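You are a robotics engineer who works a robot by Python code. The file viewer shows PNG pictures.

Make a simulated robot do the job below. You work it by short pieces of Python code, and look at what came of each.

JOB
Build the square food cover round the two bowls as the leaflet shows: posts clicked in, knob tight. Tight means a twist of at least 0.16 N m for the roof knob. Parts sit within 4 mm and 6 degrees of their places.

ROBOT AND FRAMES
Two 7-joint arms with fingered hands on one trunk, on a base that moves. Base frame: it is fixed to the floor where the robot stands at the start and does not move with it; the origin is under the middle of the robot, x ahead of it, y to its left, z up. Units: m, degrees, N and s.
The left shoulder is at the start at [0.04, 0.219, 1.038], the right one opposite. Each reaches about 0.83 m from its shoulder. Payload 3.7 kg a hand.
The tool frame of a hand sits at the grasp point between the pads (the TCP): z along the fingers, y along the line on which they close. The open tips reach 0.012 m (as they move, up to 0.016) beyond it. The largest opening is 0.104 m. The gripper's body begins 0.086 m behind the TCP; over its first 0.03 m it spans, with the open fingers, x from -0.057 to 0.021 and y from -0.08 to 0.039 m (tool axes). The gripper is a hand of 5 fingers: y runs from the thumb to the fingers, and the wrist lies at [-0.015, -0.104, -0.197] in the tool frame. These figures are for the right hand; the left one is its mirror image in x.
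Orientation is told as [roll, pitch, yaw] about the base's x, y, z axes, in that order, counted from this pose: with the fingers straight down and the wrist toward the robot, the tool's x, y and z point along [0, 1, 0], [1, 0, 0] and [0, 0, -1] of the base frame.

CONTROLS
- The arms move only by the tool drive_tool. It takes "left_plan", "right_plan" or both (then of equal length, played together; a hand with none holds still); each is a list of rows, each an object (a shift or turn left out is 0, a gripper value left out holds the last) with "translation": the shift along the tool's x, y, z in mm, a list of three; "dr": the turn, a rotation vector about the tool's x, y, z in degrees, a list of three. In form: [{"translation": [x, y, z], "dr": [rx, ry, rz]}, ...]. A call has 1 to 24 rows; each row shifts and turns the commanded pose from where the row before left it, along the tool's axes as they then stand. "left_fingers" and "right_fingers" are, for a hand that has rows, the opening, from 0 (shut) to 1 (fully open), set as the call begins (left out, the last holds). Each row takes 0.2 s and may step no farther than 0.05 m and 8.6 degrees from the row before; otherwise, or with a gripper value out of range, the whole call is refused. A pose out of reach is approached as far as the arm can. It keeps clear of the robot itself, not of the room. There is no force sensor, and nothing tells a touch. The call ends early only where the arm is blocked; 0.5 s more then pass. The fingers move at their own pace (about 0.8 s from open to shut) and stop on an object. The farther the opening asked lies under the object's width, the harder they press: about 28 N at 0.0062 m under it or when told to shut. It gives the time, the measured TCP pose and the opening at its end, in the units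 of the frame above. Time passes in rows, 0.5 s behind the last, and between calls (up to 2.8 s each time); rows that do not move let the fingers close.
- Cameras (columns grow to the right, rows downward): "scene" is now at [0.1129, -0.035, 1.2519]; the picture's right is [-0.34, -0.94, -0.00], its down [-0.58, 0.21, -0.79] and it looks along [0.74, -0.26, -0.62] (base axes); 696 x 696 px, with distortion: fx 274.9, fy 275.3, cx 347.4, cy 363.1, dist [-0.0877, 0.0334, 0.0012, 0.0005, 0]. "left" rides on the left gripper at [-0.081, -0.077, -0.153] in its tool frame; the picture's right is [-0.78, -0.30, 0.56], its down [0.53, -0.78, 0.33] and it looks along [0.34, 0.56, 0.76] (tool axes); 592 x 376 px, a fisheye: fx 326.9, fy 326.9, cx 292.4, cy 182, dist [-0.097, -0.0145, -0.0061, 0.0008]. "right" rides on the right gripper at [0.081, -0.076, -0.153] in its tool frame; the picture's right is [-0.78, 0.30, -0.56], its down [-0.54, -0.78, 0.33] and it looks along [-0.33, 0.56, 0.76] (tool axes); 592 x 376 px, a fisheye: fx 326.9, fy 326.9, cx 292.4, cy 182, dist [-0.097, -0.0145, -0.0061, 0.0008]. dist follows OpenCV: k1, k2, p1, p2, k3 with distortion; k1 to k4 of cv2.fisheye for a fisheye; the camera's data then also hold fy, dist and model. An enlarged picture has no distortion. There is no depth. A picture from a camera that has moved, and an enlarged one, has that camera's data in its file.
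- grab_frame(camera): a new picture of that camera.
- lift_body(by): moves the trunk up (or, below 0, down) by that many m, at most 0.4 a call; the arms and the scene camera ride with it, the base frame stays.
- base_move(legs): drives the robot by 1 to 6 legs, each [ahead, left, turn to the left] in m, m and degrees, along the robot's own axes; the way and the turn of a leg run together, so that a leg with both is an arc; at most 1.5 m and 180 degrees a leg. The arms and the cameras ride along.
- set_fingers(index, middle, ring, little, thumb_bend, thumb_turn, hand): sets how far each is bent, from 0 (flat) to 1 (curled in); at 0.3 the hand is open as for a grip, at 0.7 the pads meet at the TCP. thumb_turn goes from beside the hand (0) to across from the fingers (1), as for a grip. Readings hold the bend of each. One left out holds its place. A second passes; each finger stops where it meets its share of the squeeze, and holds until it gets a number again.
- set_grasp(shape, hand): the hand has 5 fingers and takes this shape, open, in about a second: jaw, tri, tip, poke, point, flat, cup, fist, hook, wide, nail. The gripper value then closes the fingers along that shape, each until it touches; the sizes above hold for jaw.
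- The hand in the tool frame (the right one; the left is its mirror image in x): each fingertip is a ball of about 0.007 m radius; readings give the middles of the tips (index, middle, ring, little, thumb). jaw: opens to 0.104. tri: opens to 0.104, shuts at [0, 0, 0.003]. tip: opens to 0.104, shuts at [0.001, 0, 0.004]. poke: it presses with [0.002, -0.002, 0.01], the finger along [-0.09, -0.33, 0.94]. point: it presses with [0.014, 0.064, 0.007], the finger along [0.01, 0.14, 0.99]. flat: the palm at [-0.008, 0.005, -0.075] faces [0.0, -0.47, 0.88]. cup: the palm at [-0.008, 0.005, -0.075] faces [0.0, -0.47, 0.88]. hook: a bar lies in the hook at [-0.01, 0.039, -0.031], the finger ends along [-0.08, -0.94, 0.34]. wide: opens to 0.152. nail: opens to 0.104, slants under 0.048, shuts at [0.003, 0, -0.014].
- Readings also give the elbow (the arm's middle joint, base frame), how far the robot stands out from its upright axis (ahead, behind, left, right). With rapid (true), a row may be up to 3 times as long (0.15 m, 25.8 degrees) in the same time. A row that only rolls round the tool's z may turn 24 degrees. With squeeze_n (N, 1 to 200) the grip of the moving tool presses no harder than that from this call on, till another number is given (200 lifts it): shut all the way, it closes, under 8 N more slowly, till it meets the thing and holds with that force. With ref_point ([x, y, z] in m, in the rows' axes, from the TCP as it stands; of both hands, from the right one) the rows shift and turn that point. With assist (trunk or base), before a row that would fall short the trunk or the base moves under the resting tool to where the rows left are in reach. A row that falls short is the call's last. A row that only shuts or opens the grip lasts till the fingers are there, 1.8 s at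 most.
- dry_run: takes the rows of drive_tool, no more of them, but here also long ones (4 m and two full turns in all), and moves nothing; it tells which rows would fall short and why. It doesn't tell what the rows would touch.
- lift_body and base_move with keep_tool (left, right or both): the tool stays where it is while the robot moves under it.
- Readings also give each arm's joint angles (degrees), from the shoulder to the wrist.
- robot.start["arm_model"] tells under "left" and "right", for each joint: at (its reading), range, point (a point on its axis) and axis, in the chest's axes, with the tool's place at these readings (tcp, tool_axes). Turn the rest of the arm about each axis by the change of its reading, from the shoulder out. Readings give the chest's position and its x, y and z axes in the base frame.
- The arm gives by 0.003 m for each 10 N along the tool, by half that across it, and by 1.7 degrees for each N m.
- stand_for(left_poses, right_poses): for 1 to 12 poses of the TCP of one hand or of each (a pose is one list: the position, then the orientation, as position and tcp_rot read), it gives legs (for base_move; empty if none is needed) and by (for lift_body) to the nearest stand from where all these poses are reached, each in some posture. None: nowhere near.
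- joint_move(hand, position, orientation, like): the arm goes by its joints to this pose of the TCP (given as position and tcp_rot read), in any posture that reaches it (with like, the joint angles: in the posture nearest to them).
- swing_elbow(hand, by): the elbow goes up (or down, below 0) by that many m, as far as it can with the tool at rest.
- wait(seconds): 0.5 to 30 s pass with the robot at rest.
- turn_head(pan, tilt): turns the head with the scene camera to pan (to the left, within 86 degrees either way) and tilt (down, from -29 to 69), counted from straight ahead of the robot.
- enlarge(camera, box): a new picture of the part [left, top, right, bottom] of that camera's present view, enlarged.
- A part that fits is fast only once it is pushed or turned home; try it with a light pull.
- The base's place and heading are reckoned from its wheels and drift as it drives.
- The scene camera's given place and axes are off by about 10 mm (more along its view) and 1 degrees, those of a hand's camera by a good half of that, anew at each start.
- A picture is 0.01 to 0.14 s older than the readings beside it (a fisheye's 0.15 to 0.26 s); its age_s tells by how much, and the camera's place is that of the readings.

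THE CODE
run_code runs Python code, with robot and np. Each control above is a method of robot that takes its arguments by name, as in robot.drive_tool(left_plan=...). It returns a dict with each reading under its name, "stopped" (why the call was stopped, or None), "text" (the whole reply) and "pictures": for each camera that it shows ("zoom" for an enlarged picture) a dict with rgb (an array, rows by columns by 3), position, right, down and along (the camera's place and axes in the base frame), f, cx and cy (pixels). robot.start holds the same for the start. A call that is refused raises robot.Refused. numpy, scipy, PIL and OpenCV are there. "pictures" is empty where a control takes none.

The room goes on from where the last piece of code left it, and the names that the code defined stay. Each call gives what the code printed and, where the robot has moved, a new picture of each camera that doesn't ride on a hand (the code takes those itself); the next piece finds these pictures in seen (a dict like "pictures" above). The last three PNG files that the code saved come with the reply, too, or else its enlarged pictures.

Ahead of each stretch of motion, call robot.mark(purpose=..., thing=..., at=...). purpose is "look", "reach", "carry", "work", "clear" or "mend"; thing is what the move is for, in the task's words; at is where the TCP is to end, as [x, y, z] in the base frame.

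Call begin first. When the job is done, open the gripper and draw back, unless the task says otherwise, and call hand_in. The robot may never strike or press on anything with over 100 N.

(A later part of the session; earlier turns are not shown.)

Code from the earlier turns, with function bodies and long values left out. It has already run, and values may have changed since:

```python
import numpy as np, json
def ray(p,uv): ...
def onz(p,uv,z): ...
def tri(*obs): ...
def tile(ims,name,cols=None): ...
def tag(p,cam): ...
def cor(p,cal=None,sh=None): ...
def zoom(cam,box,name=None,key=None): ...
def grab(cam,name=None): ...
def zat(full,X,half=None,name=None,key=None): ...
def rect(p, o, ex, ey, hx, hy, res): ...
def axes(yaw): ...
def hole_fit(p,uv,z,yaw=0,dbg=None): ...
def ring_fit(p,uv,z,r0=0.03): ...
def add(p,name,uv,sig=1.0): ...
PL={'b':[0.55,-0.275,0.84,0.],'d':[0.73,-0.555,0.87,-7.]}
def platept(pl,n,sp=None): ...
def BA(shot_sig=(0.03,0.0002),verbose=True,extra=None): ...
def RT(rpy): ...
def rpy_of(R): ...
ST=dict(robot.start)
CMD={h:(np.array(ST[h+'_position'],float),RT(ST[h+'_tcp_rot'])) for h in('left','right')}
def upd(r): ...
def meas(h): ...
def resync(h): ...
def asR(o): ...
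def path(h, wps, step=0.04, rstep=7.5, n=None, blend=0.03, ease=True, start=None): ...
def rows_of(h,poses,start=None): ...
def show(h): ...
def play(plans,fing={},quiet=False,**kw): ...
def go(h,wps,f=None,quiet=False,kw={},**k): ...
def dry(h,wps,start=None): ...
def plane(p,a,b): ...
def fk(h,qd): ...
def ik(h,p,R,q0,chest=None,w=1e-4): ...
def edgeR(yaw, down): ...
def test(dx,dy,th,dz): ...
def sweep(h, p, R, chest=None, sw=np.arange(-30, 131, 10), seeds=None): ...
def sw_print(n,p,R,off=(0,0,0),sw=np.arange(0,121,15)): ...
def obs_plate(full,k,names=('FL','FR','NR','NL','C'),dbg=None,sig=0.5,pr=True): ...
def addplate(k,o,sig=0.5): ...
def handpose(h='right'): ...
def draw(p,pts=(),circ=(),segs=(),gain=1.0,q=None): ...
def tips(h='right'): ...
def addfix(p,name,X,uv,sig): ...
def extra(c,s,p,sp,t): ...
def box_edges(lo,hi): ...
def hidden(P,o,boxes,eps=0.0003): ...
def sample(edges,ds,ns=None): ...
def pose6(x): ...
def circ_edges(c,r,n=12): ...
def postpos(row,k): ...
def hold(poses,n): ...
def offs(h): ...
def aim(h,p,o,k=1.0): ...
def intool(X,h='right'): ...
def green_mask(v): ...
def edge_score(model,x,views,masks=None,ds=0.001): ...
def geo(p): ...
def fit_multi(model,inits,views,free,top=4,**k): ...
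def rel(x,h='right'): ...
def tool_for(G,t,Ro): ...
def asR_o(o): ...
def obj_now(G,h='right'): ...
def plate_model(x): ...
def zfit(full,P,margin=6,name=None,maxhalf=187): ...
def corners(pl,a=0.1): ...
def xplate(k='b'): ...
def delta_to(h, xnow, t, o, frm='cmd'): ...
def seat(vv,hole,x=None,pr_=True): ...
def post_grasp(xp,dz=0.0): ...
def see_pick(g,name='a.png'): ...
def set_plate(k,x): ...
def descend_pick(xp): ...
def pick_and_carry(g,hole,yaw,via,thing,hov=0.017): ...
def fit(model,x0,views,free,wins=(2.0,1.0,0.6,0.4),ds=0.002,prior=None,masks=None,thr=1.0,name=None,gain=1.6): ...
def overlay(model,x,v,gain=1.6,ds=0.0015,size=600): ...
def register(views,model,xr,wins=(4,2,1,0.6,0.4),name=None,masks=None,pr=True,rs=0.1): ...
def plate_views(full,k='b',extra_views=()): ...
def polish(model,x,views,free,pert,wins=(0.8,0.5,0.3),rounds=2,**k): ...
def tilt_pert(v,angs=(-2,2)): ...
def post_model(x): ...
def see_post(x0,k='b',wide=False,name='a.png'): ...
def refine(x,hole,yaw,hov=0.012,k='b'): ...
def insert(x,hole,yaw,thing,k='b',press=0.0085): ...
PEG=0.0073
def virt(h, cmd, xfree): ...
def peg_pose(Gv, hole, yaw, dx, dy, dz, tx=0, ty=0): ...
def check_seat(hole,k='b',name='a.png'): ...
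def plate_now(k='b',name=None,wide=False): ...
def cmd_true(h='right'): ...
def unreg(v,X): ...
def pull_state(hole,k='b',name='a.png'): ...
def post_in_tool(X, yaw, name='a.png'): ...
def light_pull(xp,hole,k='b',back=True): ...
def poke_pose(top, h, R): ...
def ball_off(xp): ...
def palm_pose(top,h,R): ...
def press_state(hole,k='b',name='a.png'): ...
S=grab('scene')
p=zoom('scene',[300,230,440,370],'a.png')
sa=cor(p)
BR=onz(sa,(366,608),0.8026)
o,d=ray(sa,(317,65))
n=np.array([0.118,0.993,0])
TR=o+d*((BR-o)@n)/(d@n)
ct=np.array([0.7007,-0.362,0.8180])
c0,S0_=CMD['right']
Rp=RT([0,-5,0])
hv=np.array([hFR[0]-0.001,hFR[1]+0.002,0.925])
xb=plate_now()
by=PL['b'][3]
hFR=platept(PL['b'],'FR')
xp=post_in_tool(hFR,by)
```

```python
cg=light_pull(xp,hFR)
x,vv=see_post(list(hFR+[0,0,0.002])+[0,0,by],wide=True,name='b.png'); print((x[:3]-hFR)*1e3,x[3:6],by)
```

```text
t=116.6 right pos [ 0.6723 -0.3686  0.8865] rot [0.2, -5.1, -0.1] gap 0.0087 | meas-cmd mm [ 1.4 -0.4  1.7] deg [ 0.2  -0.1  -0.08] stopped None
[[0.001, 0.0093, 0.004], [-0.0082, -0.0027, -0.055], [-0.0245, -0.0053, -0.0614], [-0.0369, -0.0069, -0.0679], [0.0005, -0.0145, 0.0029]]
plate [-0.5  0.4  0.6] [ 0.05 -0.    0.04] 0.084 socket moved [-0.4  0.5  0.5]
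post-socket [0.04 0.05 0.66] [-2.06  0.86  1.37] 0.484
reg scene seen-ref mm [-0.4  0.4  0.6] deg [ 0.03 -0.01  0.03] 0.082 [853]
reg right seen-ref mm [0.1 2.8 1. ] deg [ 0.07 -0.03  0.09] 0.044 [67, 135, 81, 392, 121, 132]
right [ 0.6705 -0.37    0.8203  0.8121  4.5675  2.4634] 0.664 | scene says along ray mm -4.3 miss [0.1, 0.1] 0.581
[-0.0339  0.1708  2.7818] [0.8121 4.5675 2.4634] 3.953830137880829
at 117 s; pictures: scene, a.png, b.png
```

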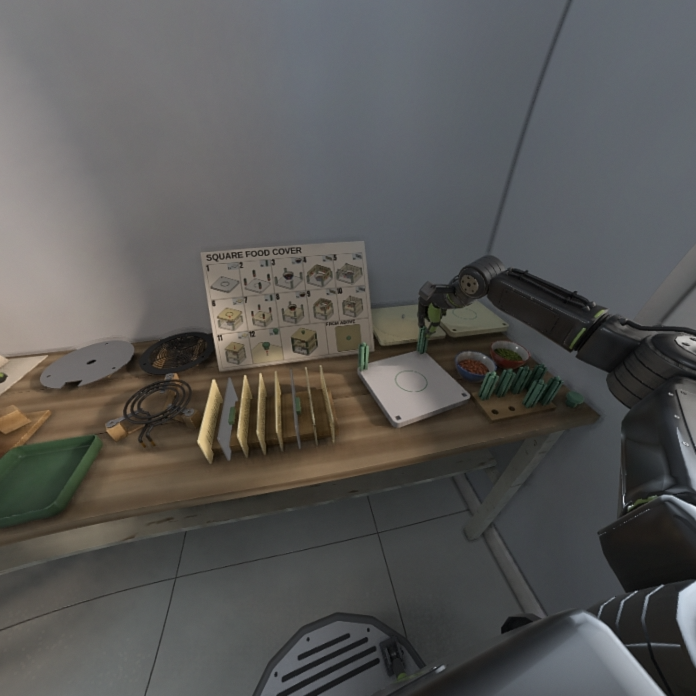

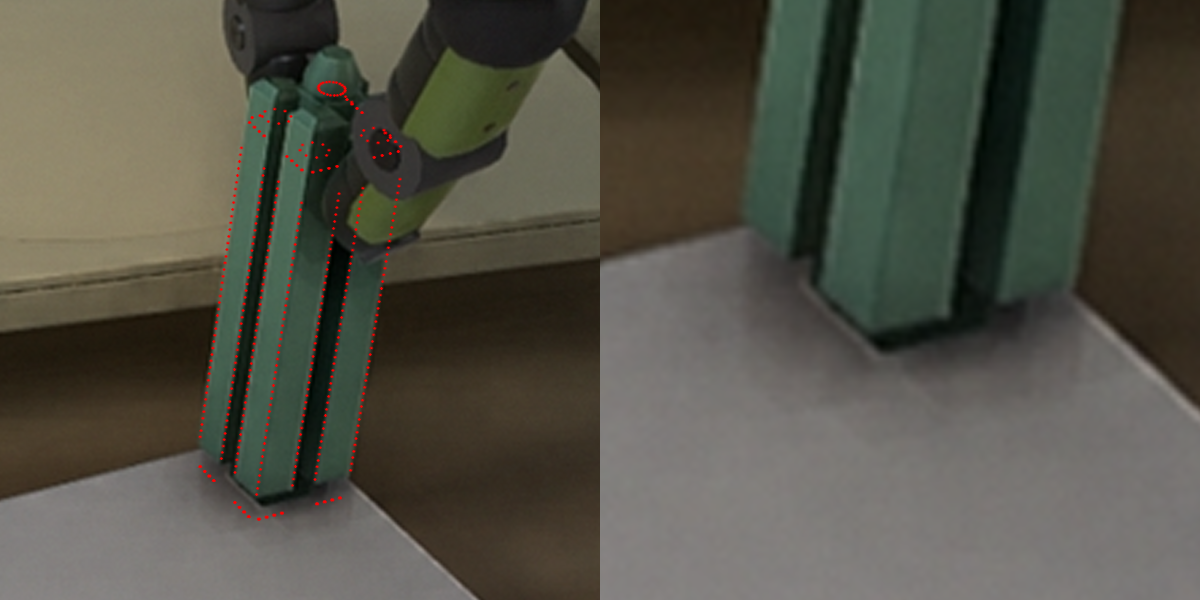

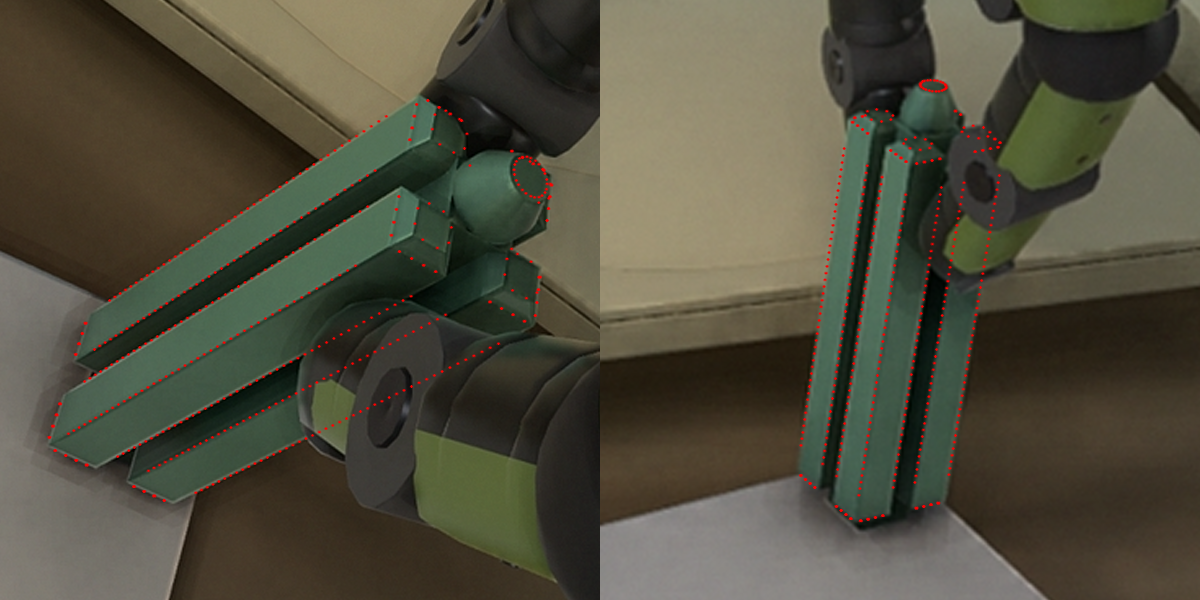

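```python
def stereo_now(x0,hole,k='b',wide=True):
    x,vv=see_post(x0,k,wide=wide); print('post - socket mm',((x[:3]-hole)*1e3).round(2),x[3:6].round(2),'plate yaw',round(PL[k][3],2)); return x,vv
x=np.array(list(hFR+[0.0003,0,0.0052])+[0.8,4.5,2.5])
Gv=virt('right',CMD['right'],x); w=peg_pose(Gv,hFR,by,0,0,-PEG)
ps_=path('right',[w],step=0.003,rstep=2.0,ease=False)
play({'right':hold(ps_,2)}); wseat=w
x,vv=stereo_now(list(hFR)+[0,0,by],hFR)
```

```text
t=117.7 right pos [ 0.667  -0.3665  0.8801] rot [-0.5, -9.6, 1.2] gap 0.0087 | meas-cmd mm [1.2 1.2 0.7] deg [ 0.11 -0.07 -0.34] stopped None
reg scene seen-ref mm [-0.4  0.4  0.5] deg [ 0.04 -0.01  0.03] 0.087 [846]
reg right seen-ref mm [ 1.1  1.2 -0.1] deg [ 0.08 -0.03  0.07] 0.046 [56, 141, 77, 346, 121, 130]
right [ 0.6705 -0.3701  0.8182 -0.0145 -0.1046  3.3609] 0.69 | scene says along ray mm -0.2 miss [0.2, 0.2] 0.683
post - socket mm [ 0.38 -0.32 -0.33] [-0.01 -0.1   3.36] plate yaw 3.95
at 118 s; pictures: scene, a.png
```

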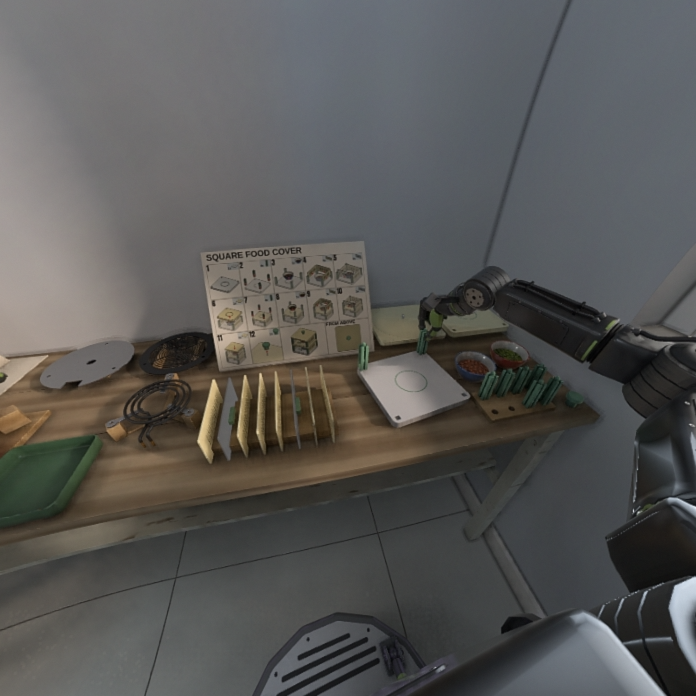

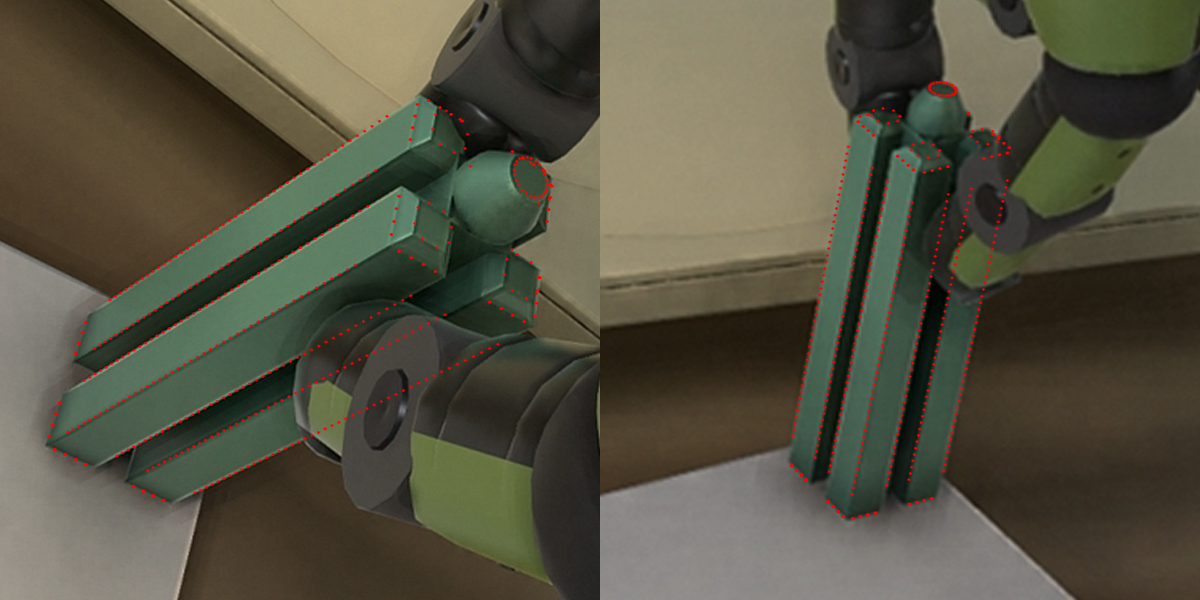

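```python
robot.mark(purpose='work',thing='first post',at=[0.667,-0.3665,0.880])
c0,S0_=wseat; z0=meas('right')[0][2]
play({'right':hold([(c0+[0,0,-z],S0_) for z in (0.0025,0.005,0.008)],2)}); print(ST['right_fingertips'])
x,vv=stereo_now(list(hFR)+[0,0,by],hFR,wide=False)
slip=z0-meas('right')[0][2]; print('slip',slip)
play({'right':hold([(c0+[0,0,z-slip],S0_) for z in (-0.003,0.0,0.002,0.0035)],2)}); print(ST['right_fingertips'])
pull_state(hFR,name='b.png')
```

```text
t=118.9 right pos [ 0.6678 -0.3671  0.8796] rot [-0.5, -10.1, 1.2] gap 0.0096 | meas-cmd mm [2.  0.6 8.2] deg [ 0.12 -0.57 -0.34] stopped None
[[0.001, 0.0093, 0.004], [-0.0082, -0.0027, -0.055], [-0.0245, -0.0053, -0.0614], [-0.0369, -0.0069, -0.0679], [0.0002, -0.0138, 0.0038]]
reg scene seen-ref mm [-0.4  0.3  0.3] deg [ 0.03 -0.02  0.03] 0.087 [842]
reg right seen-ref mm [ 1.1  1.8 -1. ] deg [ 0.14 -0.08  0.04] 0.043 [52, 141, 73, 339, 113, 128]
right [ 0.6702 -0.37    0.8187 -0.1006 -0.2317  3.2915] 0.678 | scene says along ray mm 0.2 miss [0.2, 0.2] 0.699
post - socket mm [ 0.15 -0.23  0.06] [-0.1  -0.23  3.29] plate yaw 3.95
slip 0.0004999999999999449
t=120.1 right pos [ 0.6663 -0.3685  0.8816] rot [-0.4, -9.2, 1.3] gap 0.0091 | meas-cmd mm [ 0.5 -0.8 -0.8] deg [ 0.2   0.34 -0.23] stopped None
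[[0.001, 0.0093, 0.004], [-0.0082, -0.0027, -0.055], [-0.0245, -0.0053, -0.0614], [-0.0369, -0.0069, -0.0679], [0.0002, -0.0138, 0.0038]]
plate [-0.4  0.5  0.6] [ 0.05 -0.01  0.1 ] 0.091 socket moved [-0.3  0.7  0.5]
post-socket [0.06 0.08 0.21] [-0.43 -0.33  2.56] 0.681
at 120 s; pictures: scene, a.png, b.png
```

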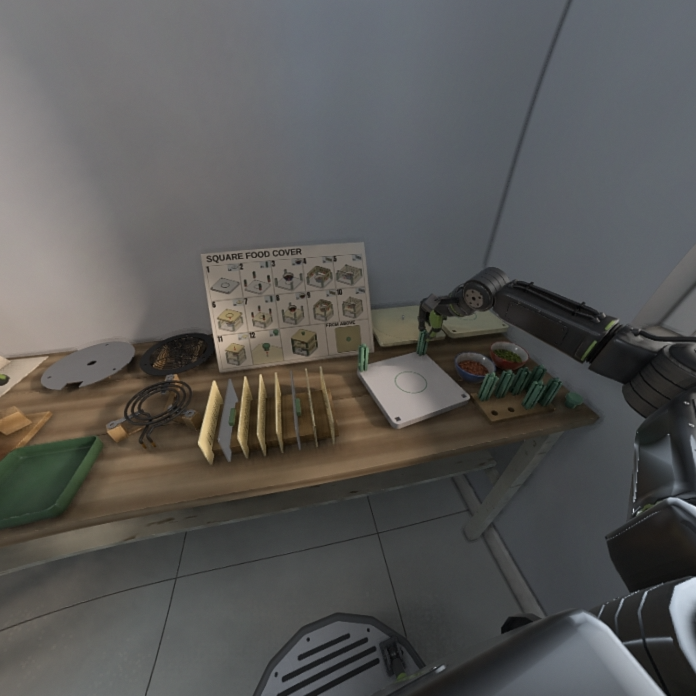

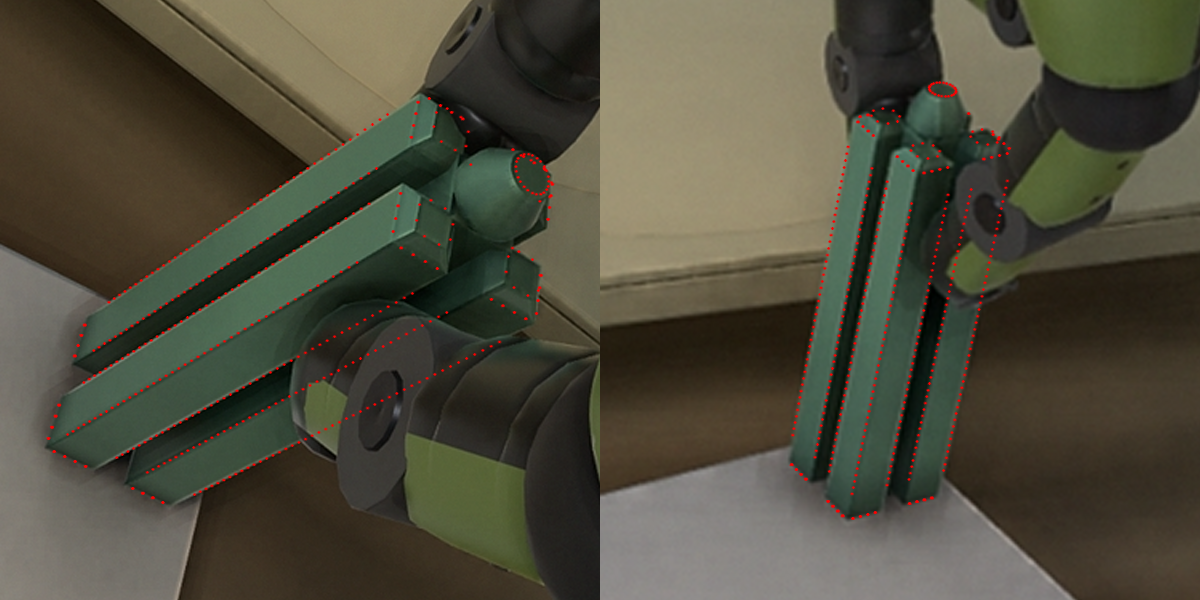

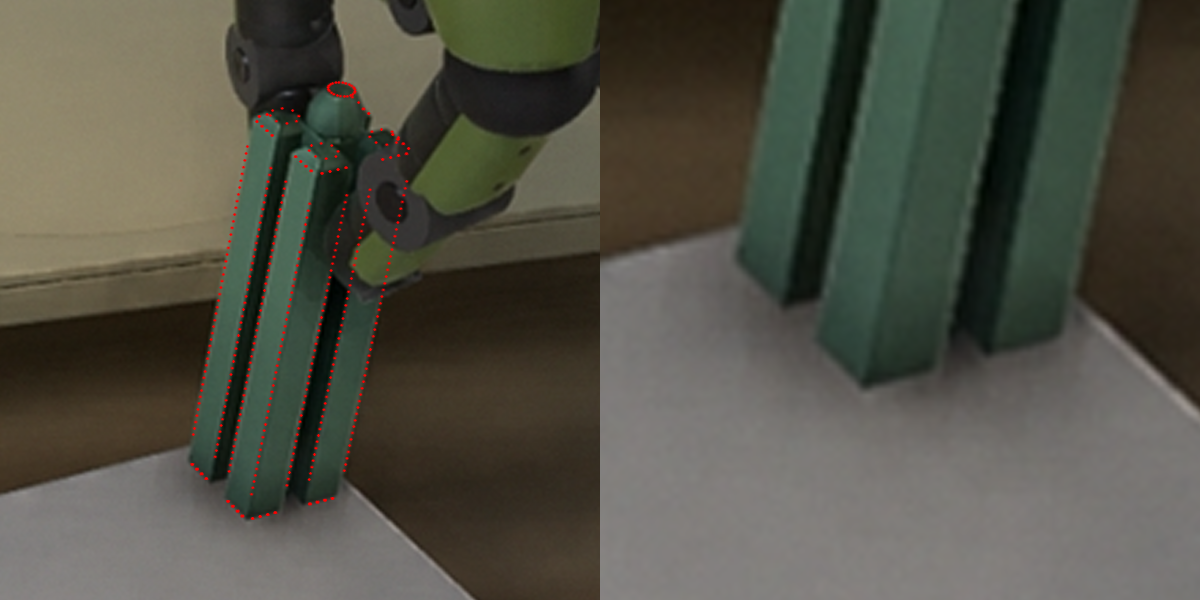

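```python
c1,S0_=CMD['right']
play({'right':hold([(c1+[0,0,0.0015],S0_),(c1+[0,0,0.003],S0_)],2)}); print(ST['right_fingertips'])
pull_state(hFR,name='b.png')
```

```text
t=121.0 right pos [ 0.6664 -0.3667  0.8845] rot [-0.4, -9.2, 1.4] gap 0.0085 | meas-cmd mm [ 0.6  1.  -0.9] deg [ 0.2   0.34 -0.13] stopped None
[[0.001, 0.0093, 0.004], [-0.0082, -0.0027, -0.055], [-0.0245, -0.0053, -0.0614], [-0.0369, -0.0069, -0.0679], [0.0, -0.0153, 0.0024]]
plate [-0.7  0.6  1.9] [-0.73 -0.27  0.  ] 0.089 socket moved [-0.7  0.6  3.4]
post-socket [0.06 0.08 0.26] [-1.05 -0.55  2.38] 0.678
at 121 s; pictures: scene, b.png
```

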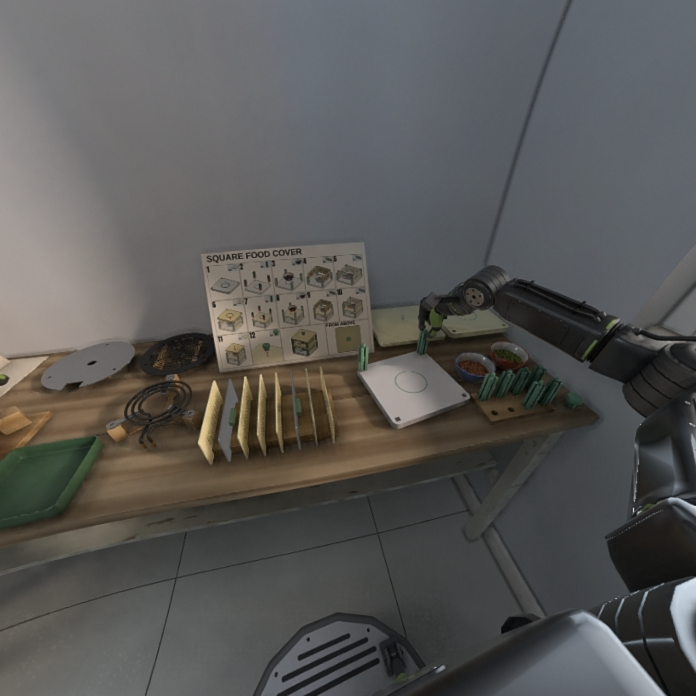

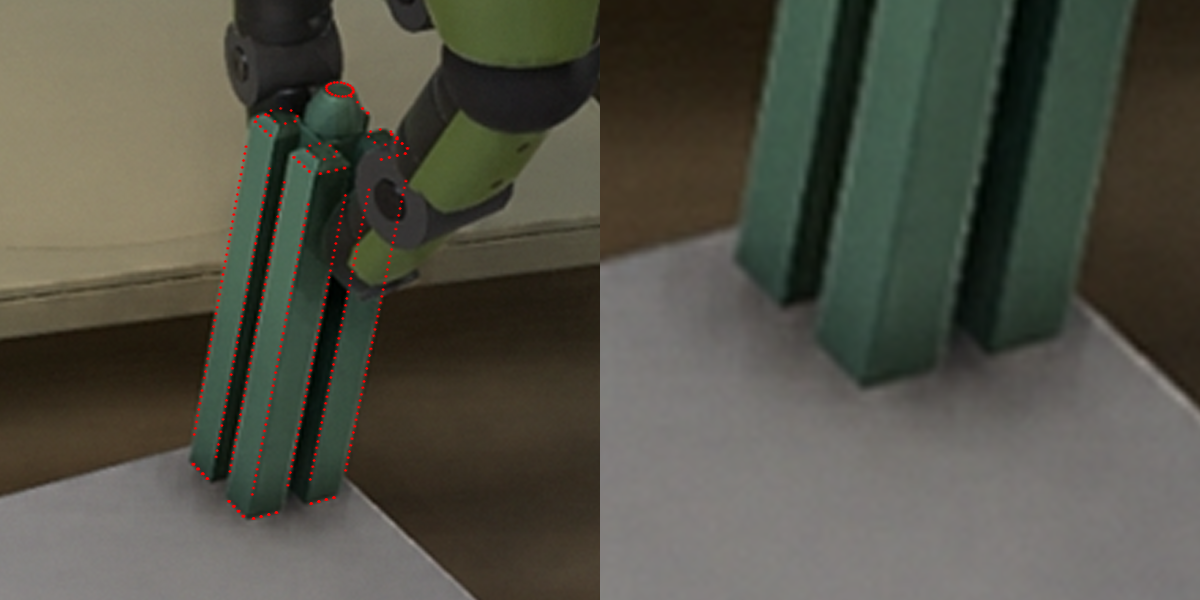

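```python
robot.mark(purpose='clear',thing='first post',at=[0.667,-0.3665,0.88])
c0,S0_=wseat
play({'right':[(c0+[0,0,0.003],S0_),(c0+[0,0,0.0],S0_),(c0+[0,0,-0.001],S0_)]},{'right':0.0},squeeze_n=1); print(ST['right_fingertips']); xb=plate_now()
play({'right':[CMD['right']]*3},{'right':0.36}); print(ST['right_fingertips'])
xb=plate_now(wide=True); set_plate('b',xb); by=PL['b'][3]; hFL=platept(PL['b'],'FL'); hFR=platept(PL['b'],'FR')
x,vv=stereo_now(list(hFR)+[0,0,by],hFR,wide=False)
```

```text
t=122.1 right pos [ 0.6682 -0.366   0.8807] rot [-0.3, -9.8, 1.4] gap 0.0087 | meas-cmd mm [2.4 1.7 2.3] deg [ 0.31 -0.26 -0.11] stopped None
[[0.001, 0.0093, 0.004], [-0.0083, -0.0028, -0.0508], [-0.025, -0.0065, -0.0578], [-0.0367, -0.0071, -0.0655], [0.0, -0.0153, 0.0024]]
plate moved [0.2 0.3] 0.21 0.122 0.882
t=124.0 right pos [ 0.6675 -0.3673  0.8795] rot [-0.5, -9.6, 1.4] gap 0.0471 | meas-cmd mm [1.7 0.4 1.1] deg [ 0.11 -0.07 -0.14] stopped None
[[-0.0013, 0.0338, 0.0053], [-0.0076, -0.0031, -0.0472], [-0.0247, -0.0069, -0.0548], [-0.0361, -0.0077, -0.0619], [-0.0002, -0.0271, 0.0032]]
plate moved [ 12.8 -10.1] 4.71 0.095 0.874
reg scene seen-ref mm [-3.2  0.7  0.2] deg [ 0.1  -0.13 -0.7 ] 0.212 [834]
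reg right seen-ref mm [-0.6  2.1  0.3] deg [ 0.08  0.02 -0.52] 0.052 [53, 146, 73, 338, 341, 110, 123]
right [ 0.6893 -0.3723  0.8186 -0.0518 -0.2679  7.829 ] 0.748 | scene says along ray mm 0.6 miss [0.4, 0.4] 0.788
post - socket mm [ 0.18 -0.36 -0.11] [-0.05 -0.27  7.83] plate yaw 8.66
at 125 s; pictures: scene, a.png
```

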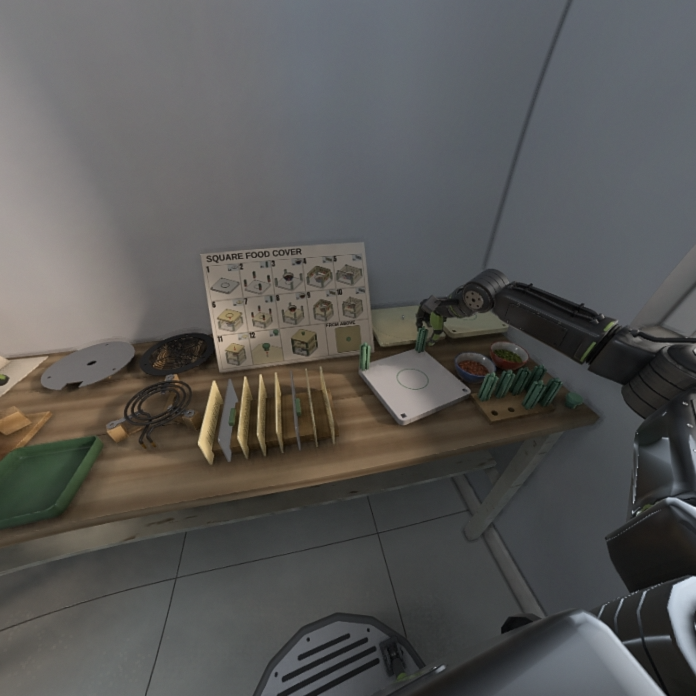

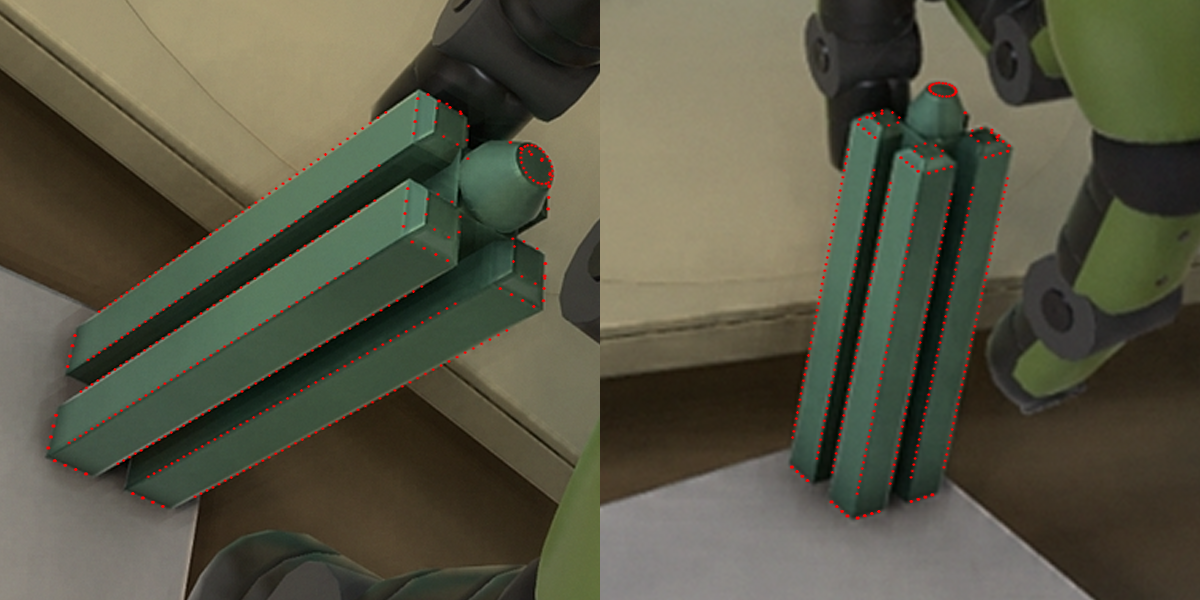

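```python
robot.mark(purpose='mend',thing='base plate',at=[0.642,-0.364,0.88])
xb=plate_now(wide=True); set_plate('b',xb); print(PL['b'])
c0,S0_=CMD['right']
play({'right':hold(path('right',[(c0+[-0.026,0.004,0.001],S0_)],step=0.005),2)}); print(ST['right_fingertips'])
def plate_find(k='b',cx=0,cy=0,ca=0,r=0.021):
    S=grab('scene'); x0=xplate(k); x1=x0+np.r_[cx,cy,0,0,0,ca,np.zeros(6)]; pv=[zfit(S,corners([x1[0],x1[1],x1[2],x1[5]],0.125))]
    inits=[x1+np.r_[dx,dy,0,0,0,a,np.zeros(6)] for dx in np.arange(-r,r+1e-4,.003) for dy in np.arange(-r,r+1e-4,.003) for a in np.arange(-6,6.1,2)]
    inits=[inits[i] for i in np.argsort([-edge_score(plate_model,i,pv,ds=0.006) for i in inits])[:6]]
    xb,info=fit_multi(plate_model,inits,pv,[0,1,5],wins=(4,2,1,0.6,0.4),top=6,name='b.png'); print('plate',xb[:2],round(xb[5],2),'moved',((xb[:2]-x0[:2])*1e3).round(1),info['med'],info['score']); return xb
def adopt(xb,k='b'):
    global by,hFL,hFR,hNL,hNR
    set_plate(k,xb); by=PL[k][3]; hFL,hFR,hNL,hNR=[platept(PL[k],n) for n in('FL','FR','NL','NR')]
adopt(plate_find(cx=-0.015,cy=0.012,ca=-6,r=0.012))
x,vv=stereo_now(list(hFR)+[0,0,by],hFR,wide=False); print('post in tool',intool(unreg(vv[0],x[:3]+[0,0,0.057])))
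```

```text
plate moved [-0.  -0.1] -0.44 0.126 0.878
[0.5900637299250906, -0.29922282214476975, 0.818564027778333, 8.225458547604854]
t=126.9 right pos [ 0.6423 -0.3648  0.8786] rot [-0.6, -9.4, 1.5] gap 0.0377 | meas-cmd mm [ 2.5 -1.1 -0.8] deg [ 0.01  0.13 -0.06] stopped None
[[0.0003, 0.0246, 0.0036], [-0.0076, -0.0031, -0.0472], [-0.0247, -0.0069, -0.0548], [-0.0361, -0.0077, -0.0619], [-0.0002, -0.0271, 0.0032]]
plate [ 0.5663 -0.2875] 4.36 moved [-23.8  11.7] 0.116 0.882
reg scene seen-ref mm [-0.1  0.2  0.2] deg [ 0.03 -0.02  0.02] 0.088 [848]
reg right seen-ref mm [ 1.5  2.3 -0.6] deg [ 0.08  0.01 -0.09] 0.05 [61, 136, 78, 351, 115, 125]
right [ 0.6597 -0.3678  0.8186 -0.0799 -0.3383  3.6253] 0.724 | scene says along ray mm 0.3 miss [0.1, 0.1] 0.768
post - socket mm [ 0.2  -0.23 -0.04] [-0.08 -0.34  3.63] plate yaw 4.36
post in tool [-0.0014  0.018   0.0069]
at 127 s; pictures: scene, b.png, a.png
```

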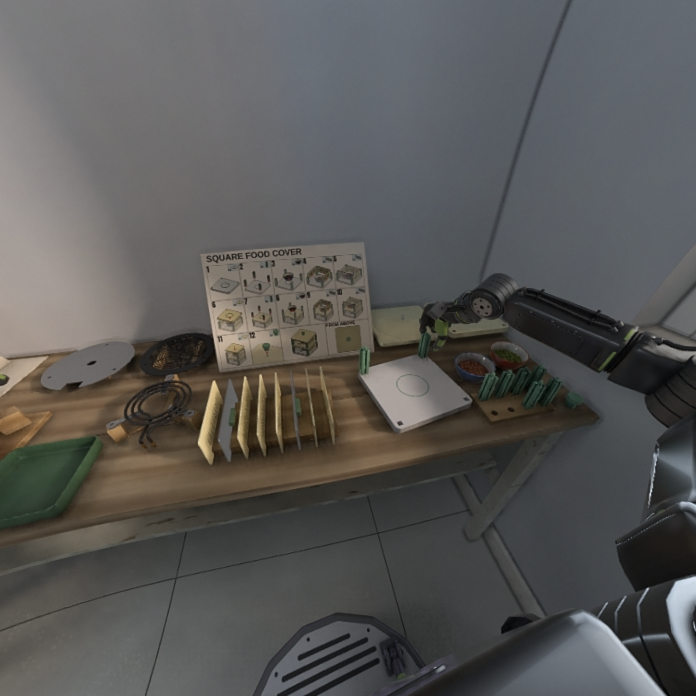

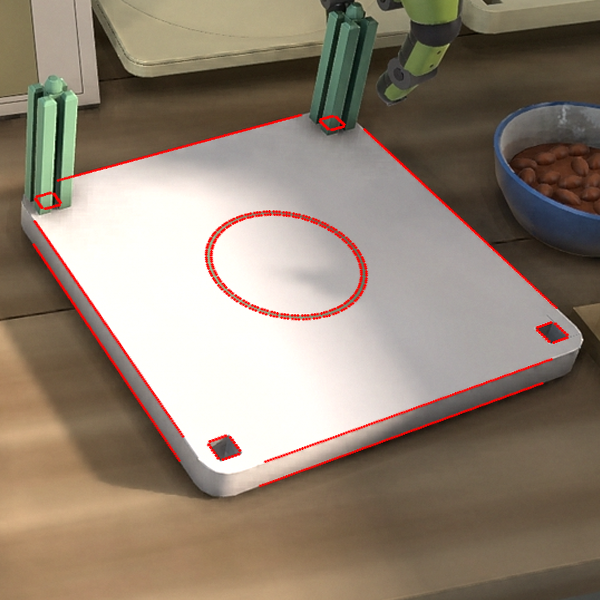

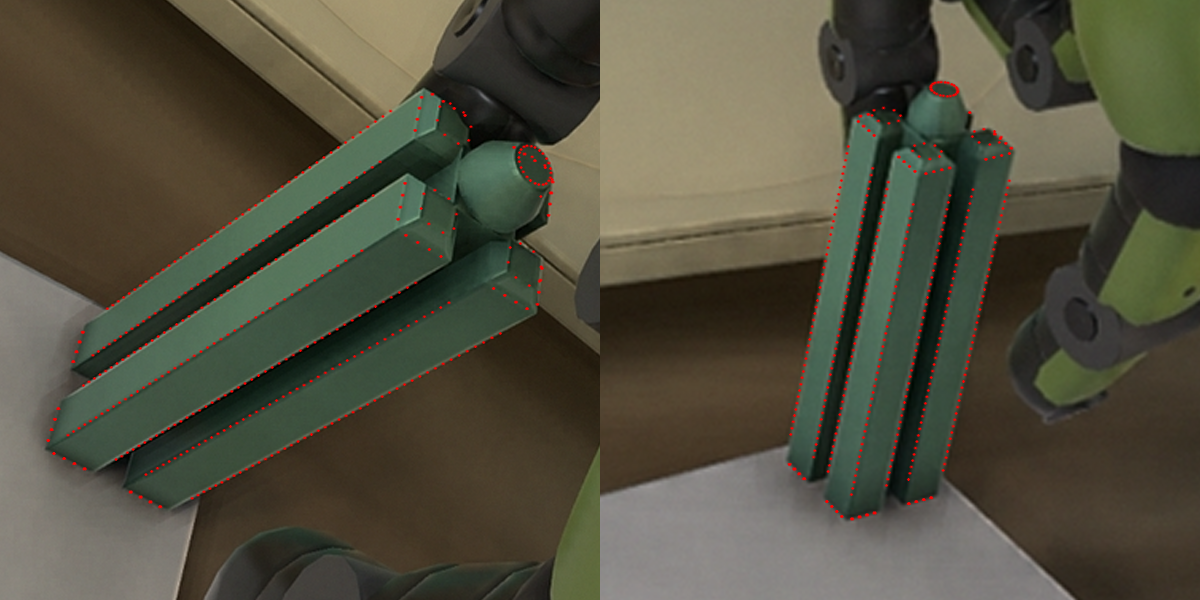

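```python
robot.mark(purpose='clear',thing='first post',at=[0.655,-0.365,0.875])
c0,S0_=CMD['right']
play({'right':hold([(c0+[0.0025*i,0,-0.0012*i],S0_) for i in (1,2,3)],2)}); print(ST['right_fingertips'])
adopt(plate_find(r=0.006))
x,vv=stereo_now(list(hFR)+[0,0,by],hFR,wide=False); print('post in tool',intool(unreg(vv[0],x[:3]+[0,0,0.057])))
```

```text
t=128.4 right pos [ 0.6486 -0.3652  0.8785] rot [-0.5, -9.6, 1.7] gap 0.0372 | meas-cmd mm [ 1.3 -1.5  2.7] deg [ 0.11 -0.07  0.16] stopped None
[[0.0003, 0.0246, 0.0036], [-0.0076, -0.0031, -0.0472], [-0.0247, -0.0069, -0.0548], [-0.0361, -0.0077, -0.0619], [-0.0002, -0.0271, 0.0032]]
plate [ 0.5679 -0.2886] 5.88 moved [ 1.6 -1.1] 0.111 0.881
reg scene seen-ref mm [-0.1  0.1  0.2] deg [ 0.04 -0.01  0.03] 0.083 [825]
reg right seen-ref mm [0.1 2.6 0.7] deg [ 0.11 -0.05 -0.17] 0.051 [54, 144, 81, 347, 111, 125]
right [ 0.6635 -0.3664  0.8186 -0.0386 -0.148   5.1524] 0.724 | scene says along ray mm 0.6 miss [0.0, 0.0] 0.771
post - socket mm [ 0.31 -0.28 -0.19] [-0.04 -0.15  5.15] plate yaw 5.88
post in tool [0.0006 0.0143 0.005 ]
at 128 s; pictures: scene, b.png, a.png
```

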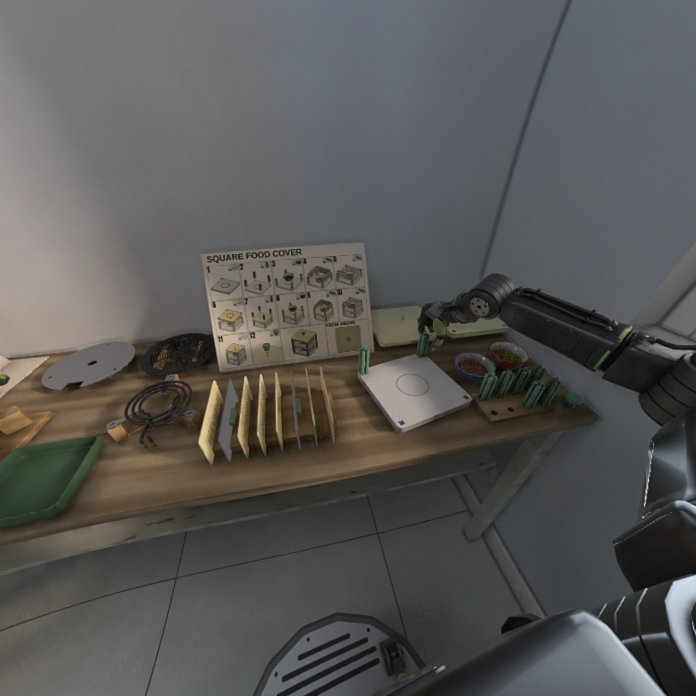

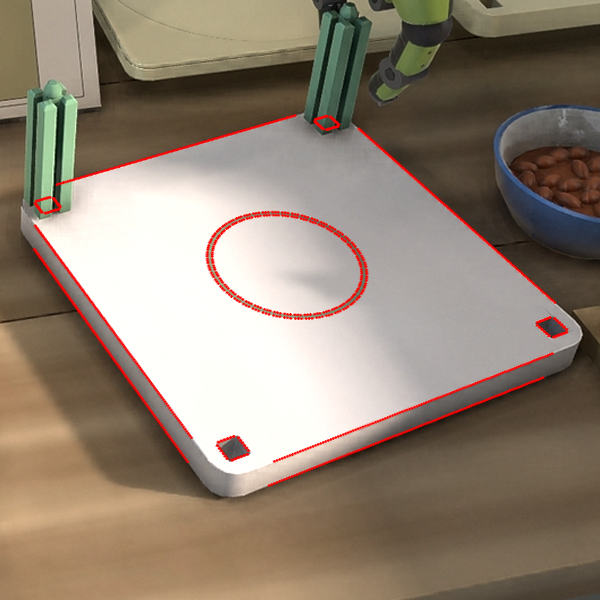

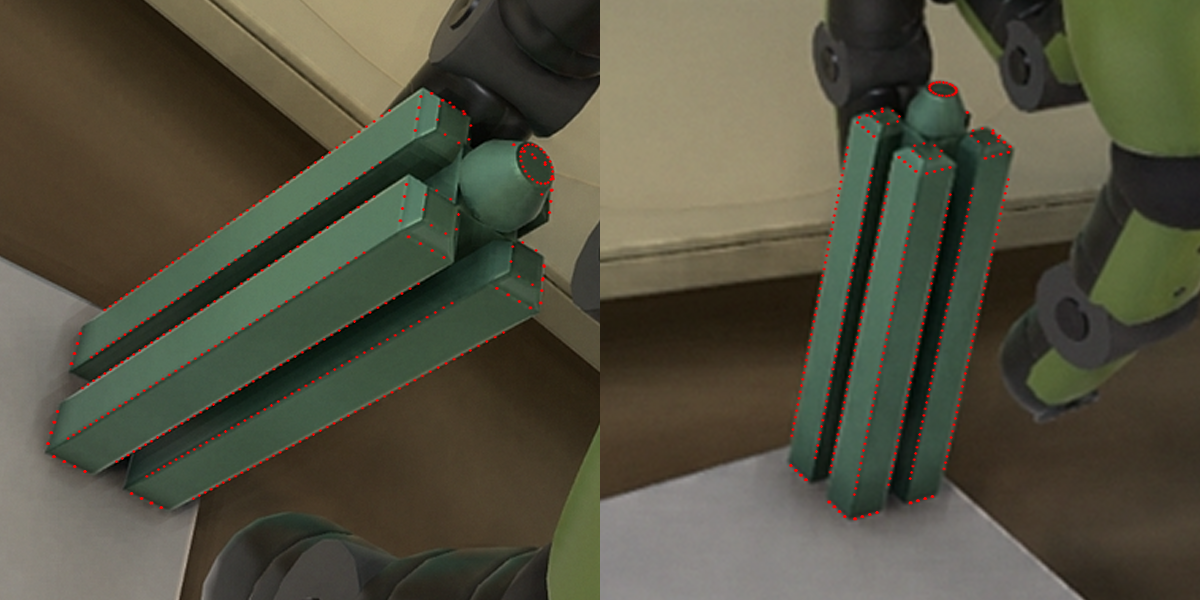

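```python
c0,S0_=CMD['right']
play({'right':hold([(c0+[0.0007*i,0,-0.0025*i],S0_) for i in (1,2,3)],2)}); print(ST['right_fingertips'])
adopt(plate_find(r=0.003))
x,vv=stereo_now(list(hFR)+[0,0,by],hFR,wide=False); print('post in tool',intool(unreg(vv[0],x[:3]+[0,0,0.057])))
```

```text
t=129.6 right pos [ 0.6498 -0.363   0.8675] rot [-0.6, -9.4, 1.7] gap 0.0386 | meas-cmd mm [ 0.4  0.7 -0.8] deg [0.01 0.13 0.14] stopped None
[[0.0001, 0.0272, 0.0038], [-0.0076, -0.0031, -0.0472], [-0.0247, -0.0069, -0.0548], [-0.0361, -0.0077, -0.0619], [-0.0002, -0.0271, 0.0032]]
plate [ 0.5683 -0.289 ] 6.22 moved [ 0.4 -0.4] 0.116 0.88
reg scene seen-ref mm [-0.3  0.2  0.3] deg [ 0.03 -0.01  0.04] 0.086 [851]
reg right seen-ref mm [ 0.   2.6 -0.4] deg [ 0.11 -0.09  0.13] 0.045 [47, 133, 63, 311, 93, 113]
right [ 0.6644 -0.3662  0.8187 -0.0325 -0.2684  5.5318] 0.711 | scene says along ray mm 0.8 miss [0.1, 0.1] 0.738
post - socket mm [ 0.34 -0.25 -0.14] [-0.03 -0.27  5.53] plate yaw 6.22
post in tool [-0.0011  0.0159 -0.0049]
at 130 s; pictures: scene, b.png, a.png
```

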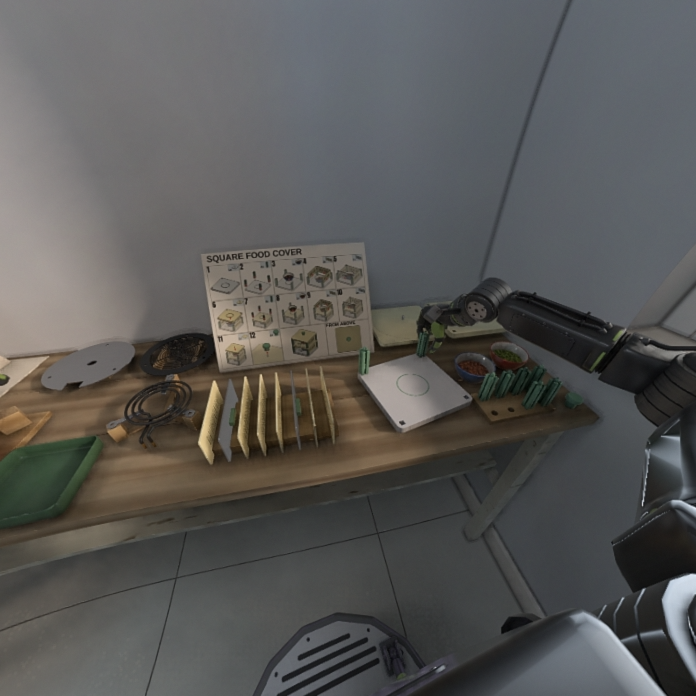

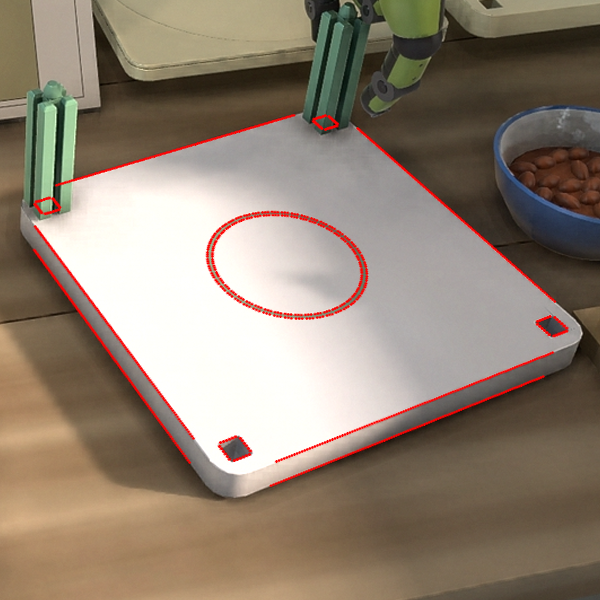

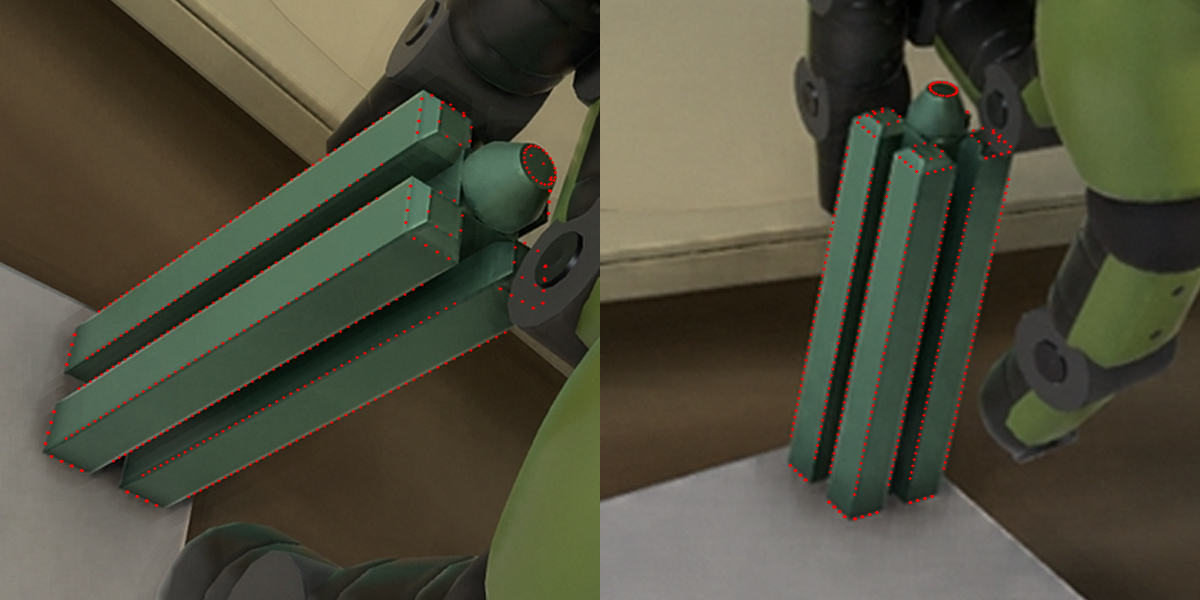

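```python
c0,S0_=CMD['right']
play({'right':[(c0+[0.002,0,0.003],S0_),(c0+[0.005,0,0.009],S0_),(c0+[0.009,0,0.016],S0_)]})
adopt(plate_find(r=0.003))
x,vv=stereo_now(list(hFR)+[0,0,by],hFR,wide=False)
```

```text
t=130.6 right pos [ 0.6608 -0.3636  0.8833] rot [-0.6, -9.4, 1.7] gap 0.0384 | meas-cmd mm [ 2.4  0.1 -1. ] deg [0.01 0.13 0.14] stopped None
plate [ 0.5683 -0.289 ] 6.21 moved [ 0. -0.] 0.117 0.881
reg scene seen-ref mm [-0.2  0.2  0.3] deg [ 0.03 -0.01  0.04] 0.085 [839]
reg right seen-ref mm [1.1 1.1 2.8] deg [-0.01 -0.02  0.02] 0.079 [39, 56, 47, 221, 77, 20]
right [ 0.6669 -0.3658  0.8188 -0.1015 -0.1239  5.5099] 0.734 | scene says along ray mm 5.7 miss [0.2, 0.2] 0.42
post - socket mm [ 3.2  -0.2  -0.79] [-0.1  -0.12  5.51] plate yaw 6.21
at 131 s; pictures: scene, b.png, a.png
```

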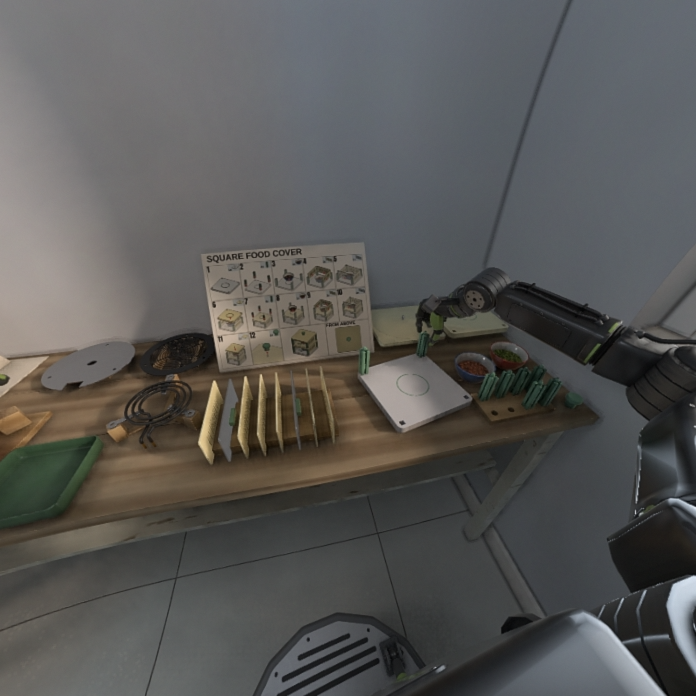

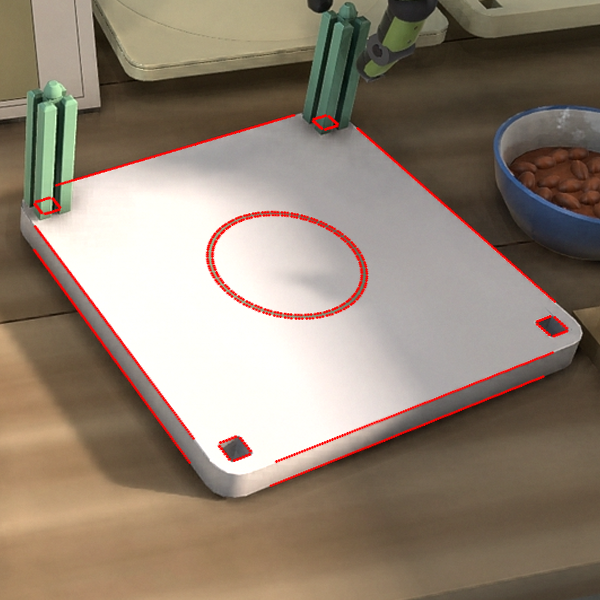

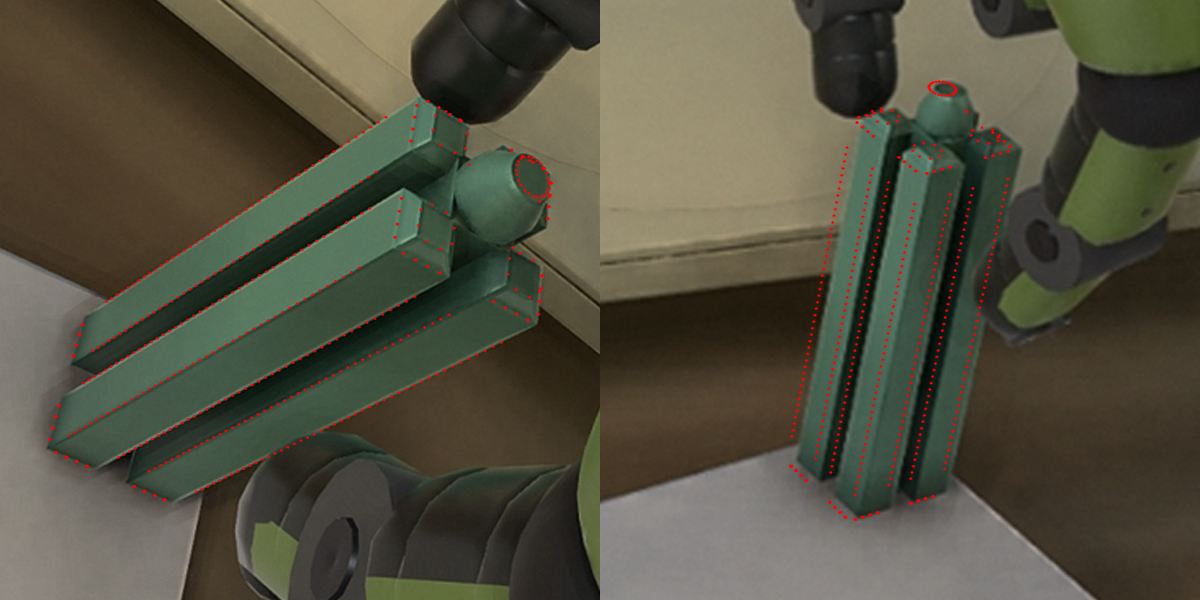

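```python
import inspect, time
S=grab('scene','a.png'); Rr=grab('right','b.png')
print(ST['right_fingertips'], meas('right'), CMD['right'][0])
```

```text
[[-0.0002, 0.0261, 0.0036], [-0.0076, -0.0031, -0.0472], [-0.0247, -0.0069, -0.0548], [-0.0361, -0.0077, -0.0619], [-0.0002, -0.0271, 0.0032]] (array([ 0.6608, -0.3636,  0.8833]), array([[-0.028 ,  0.9861,  0.1636],
       [ 0.9996,  0.0293, -0.0056],
       [-0.0103,  0.1633, -0.9865]])) [ 0.6584 -0.3637  0.8843]
at 131 s; pictures: a.png, b.png
```

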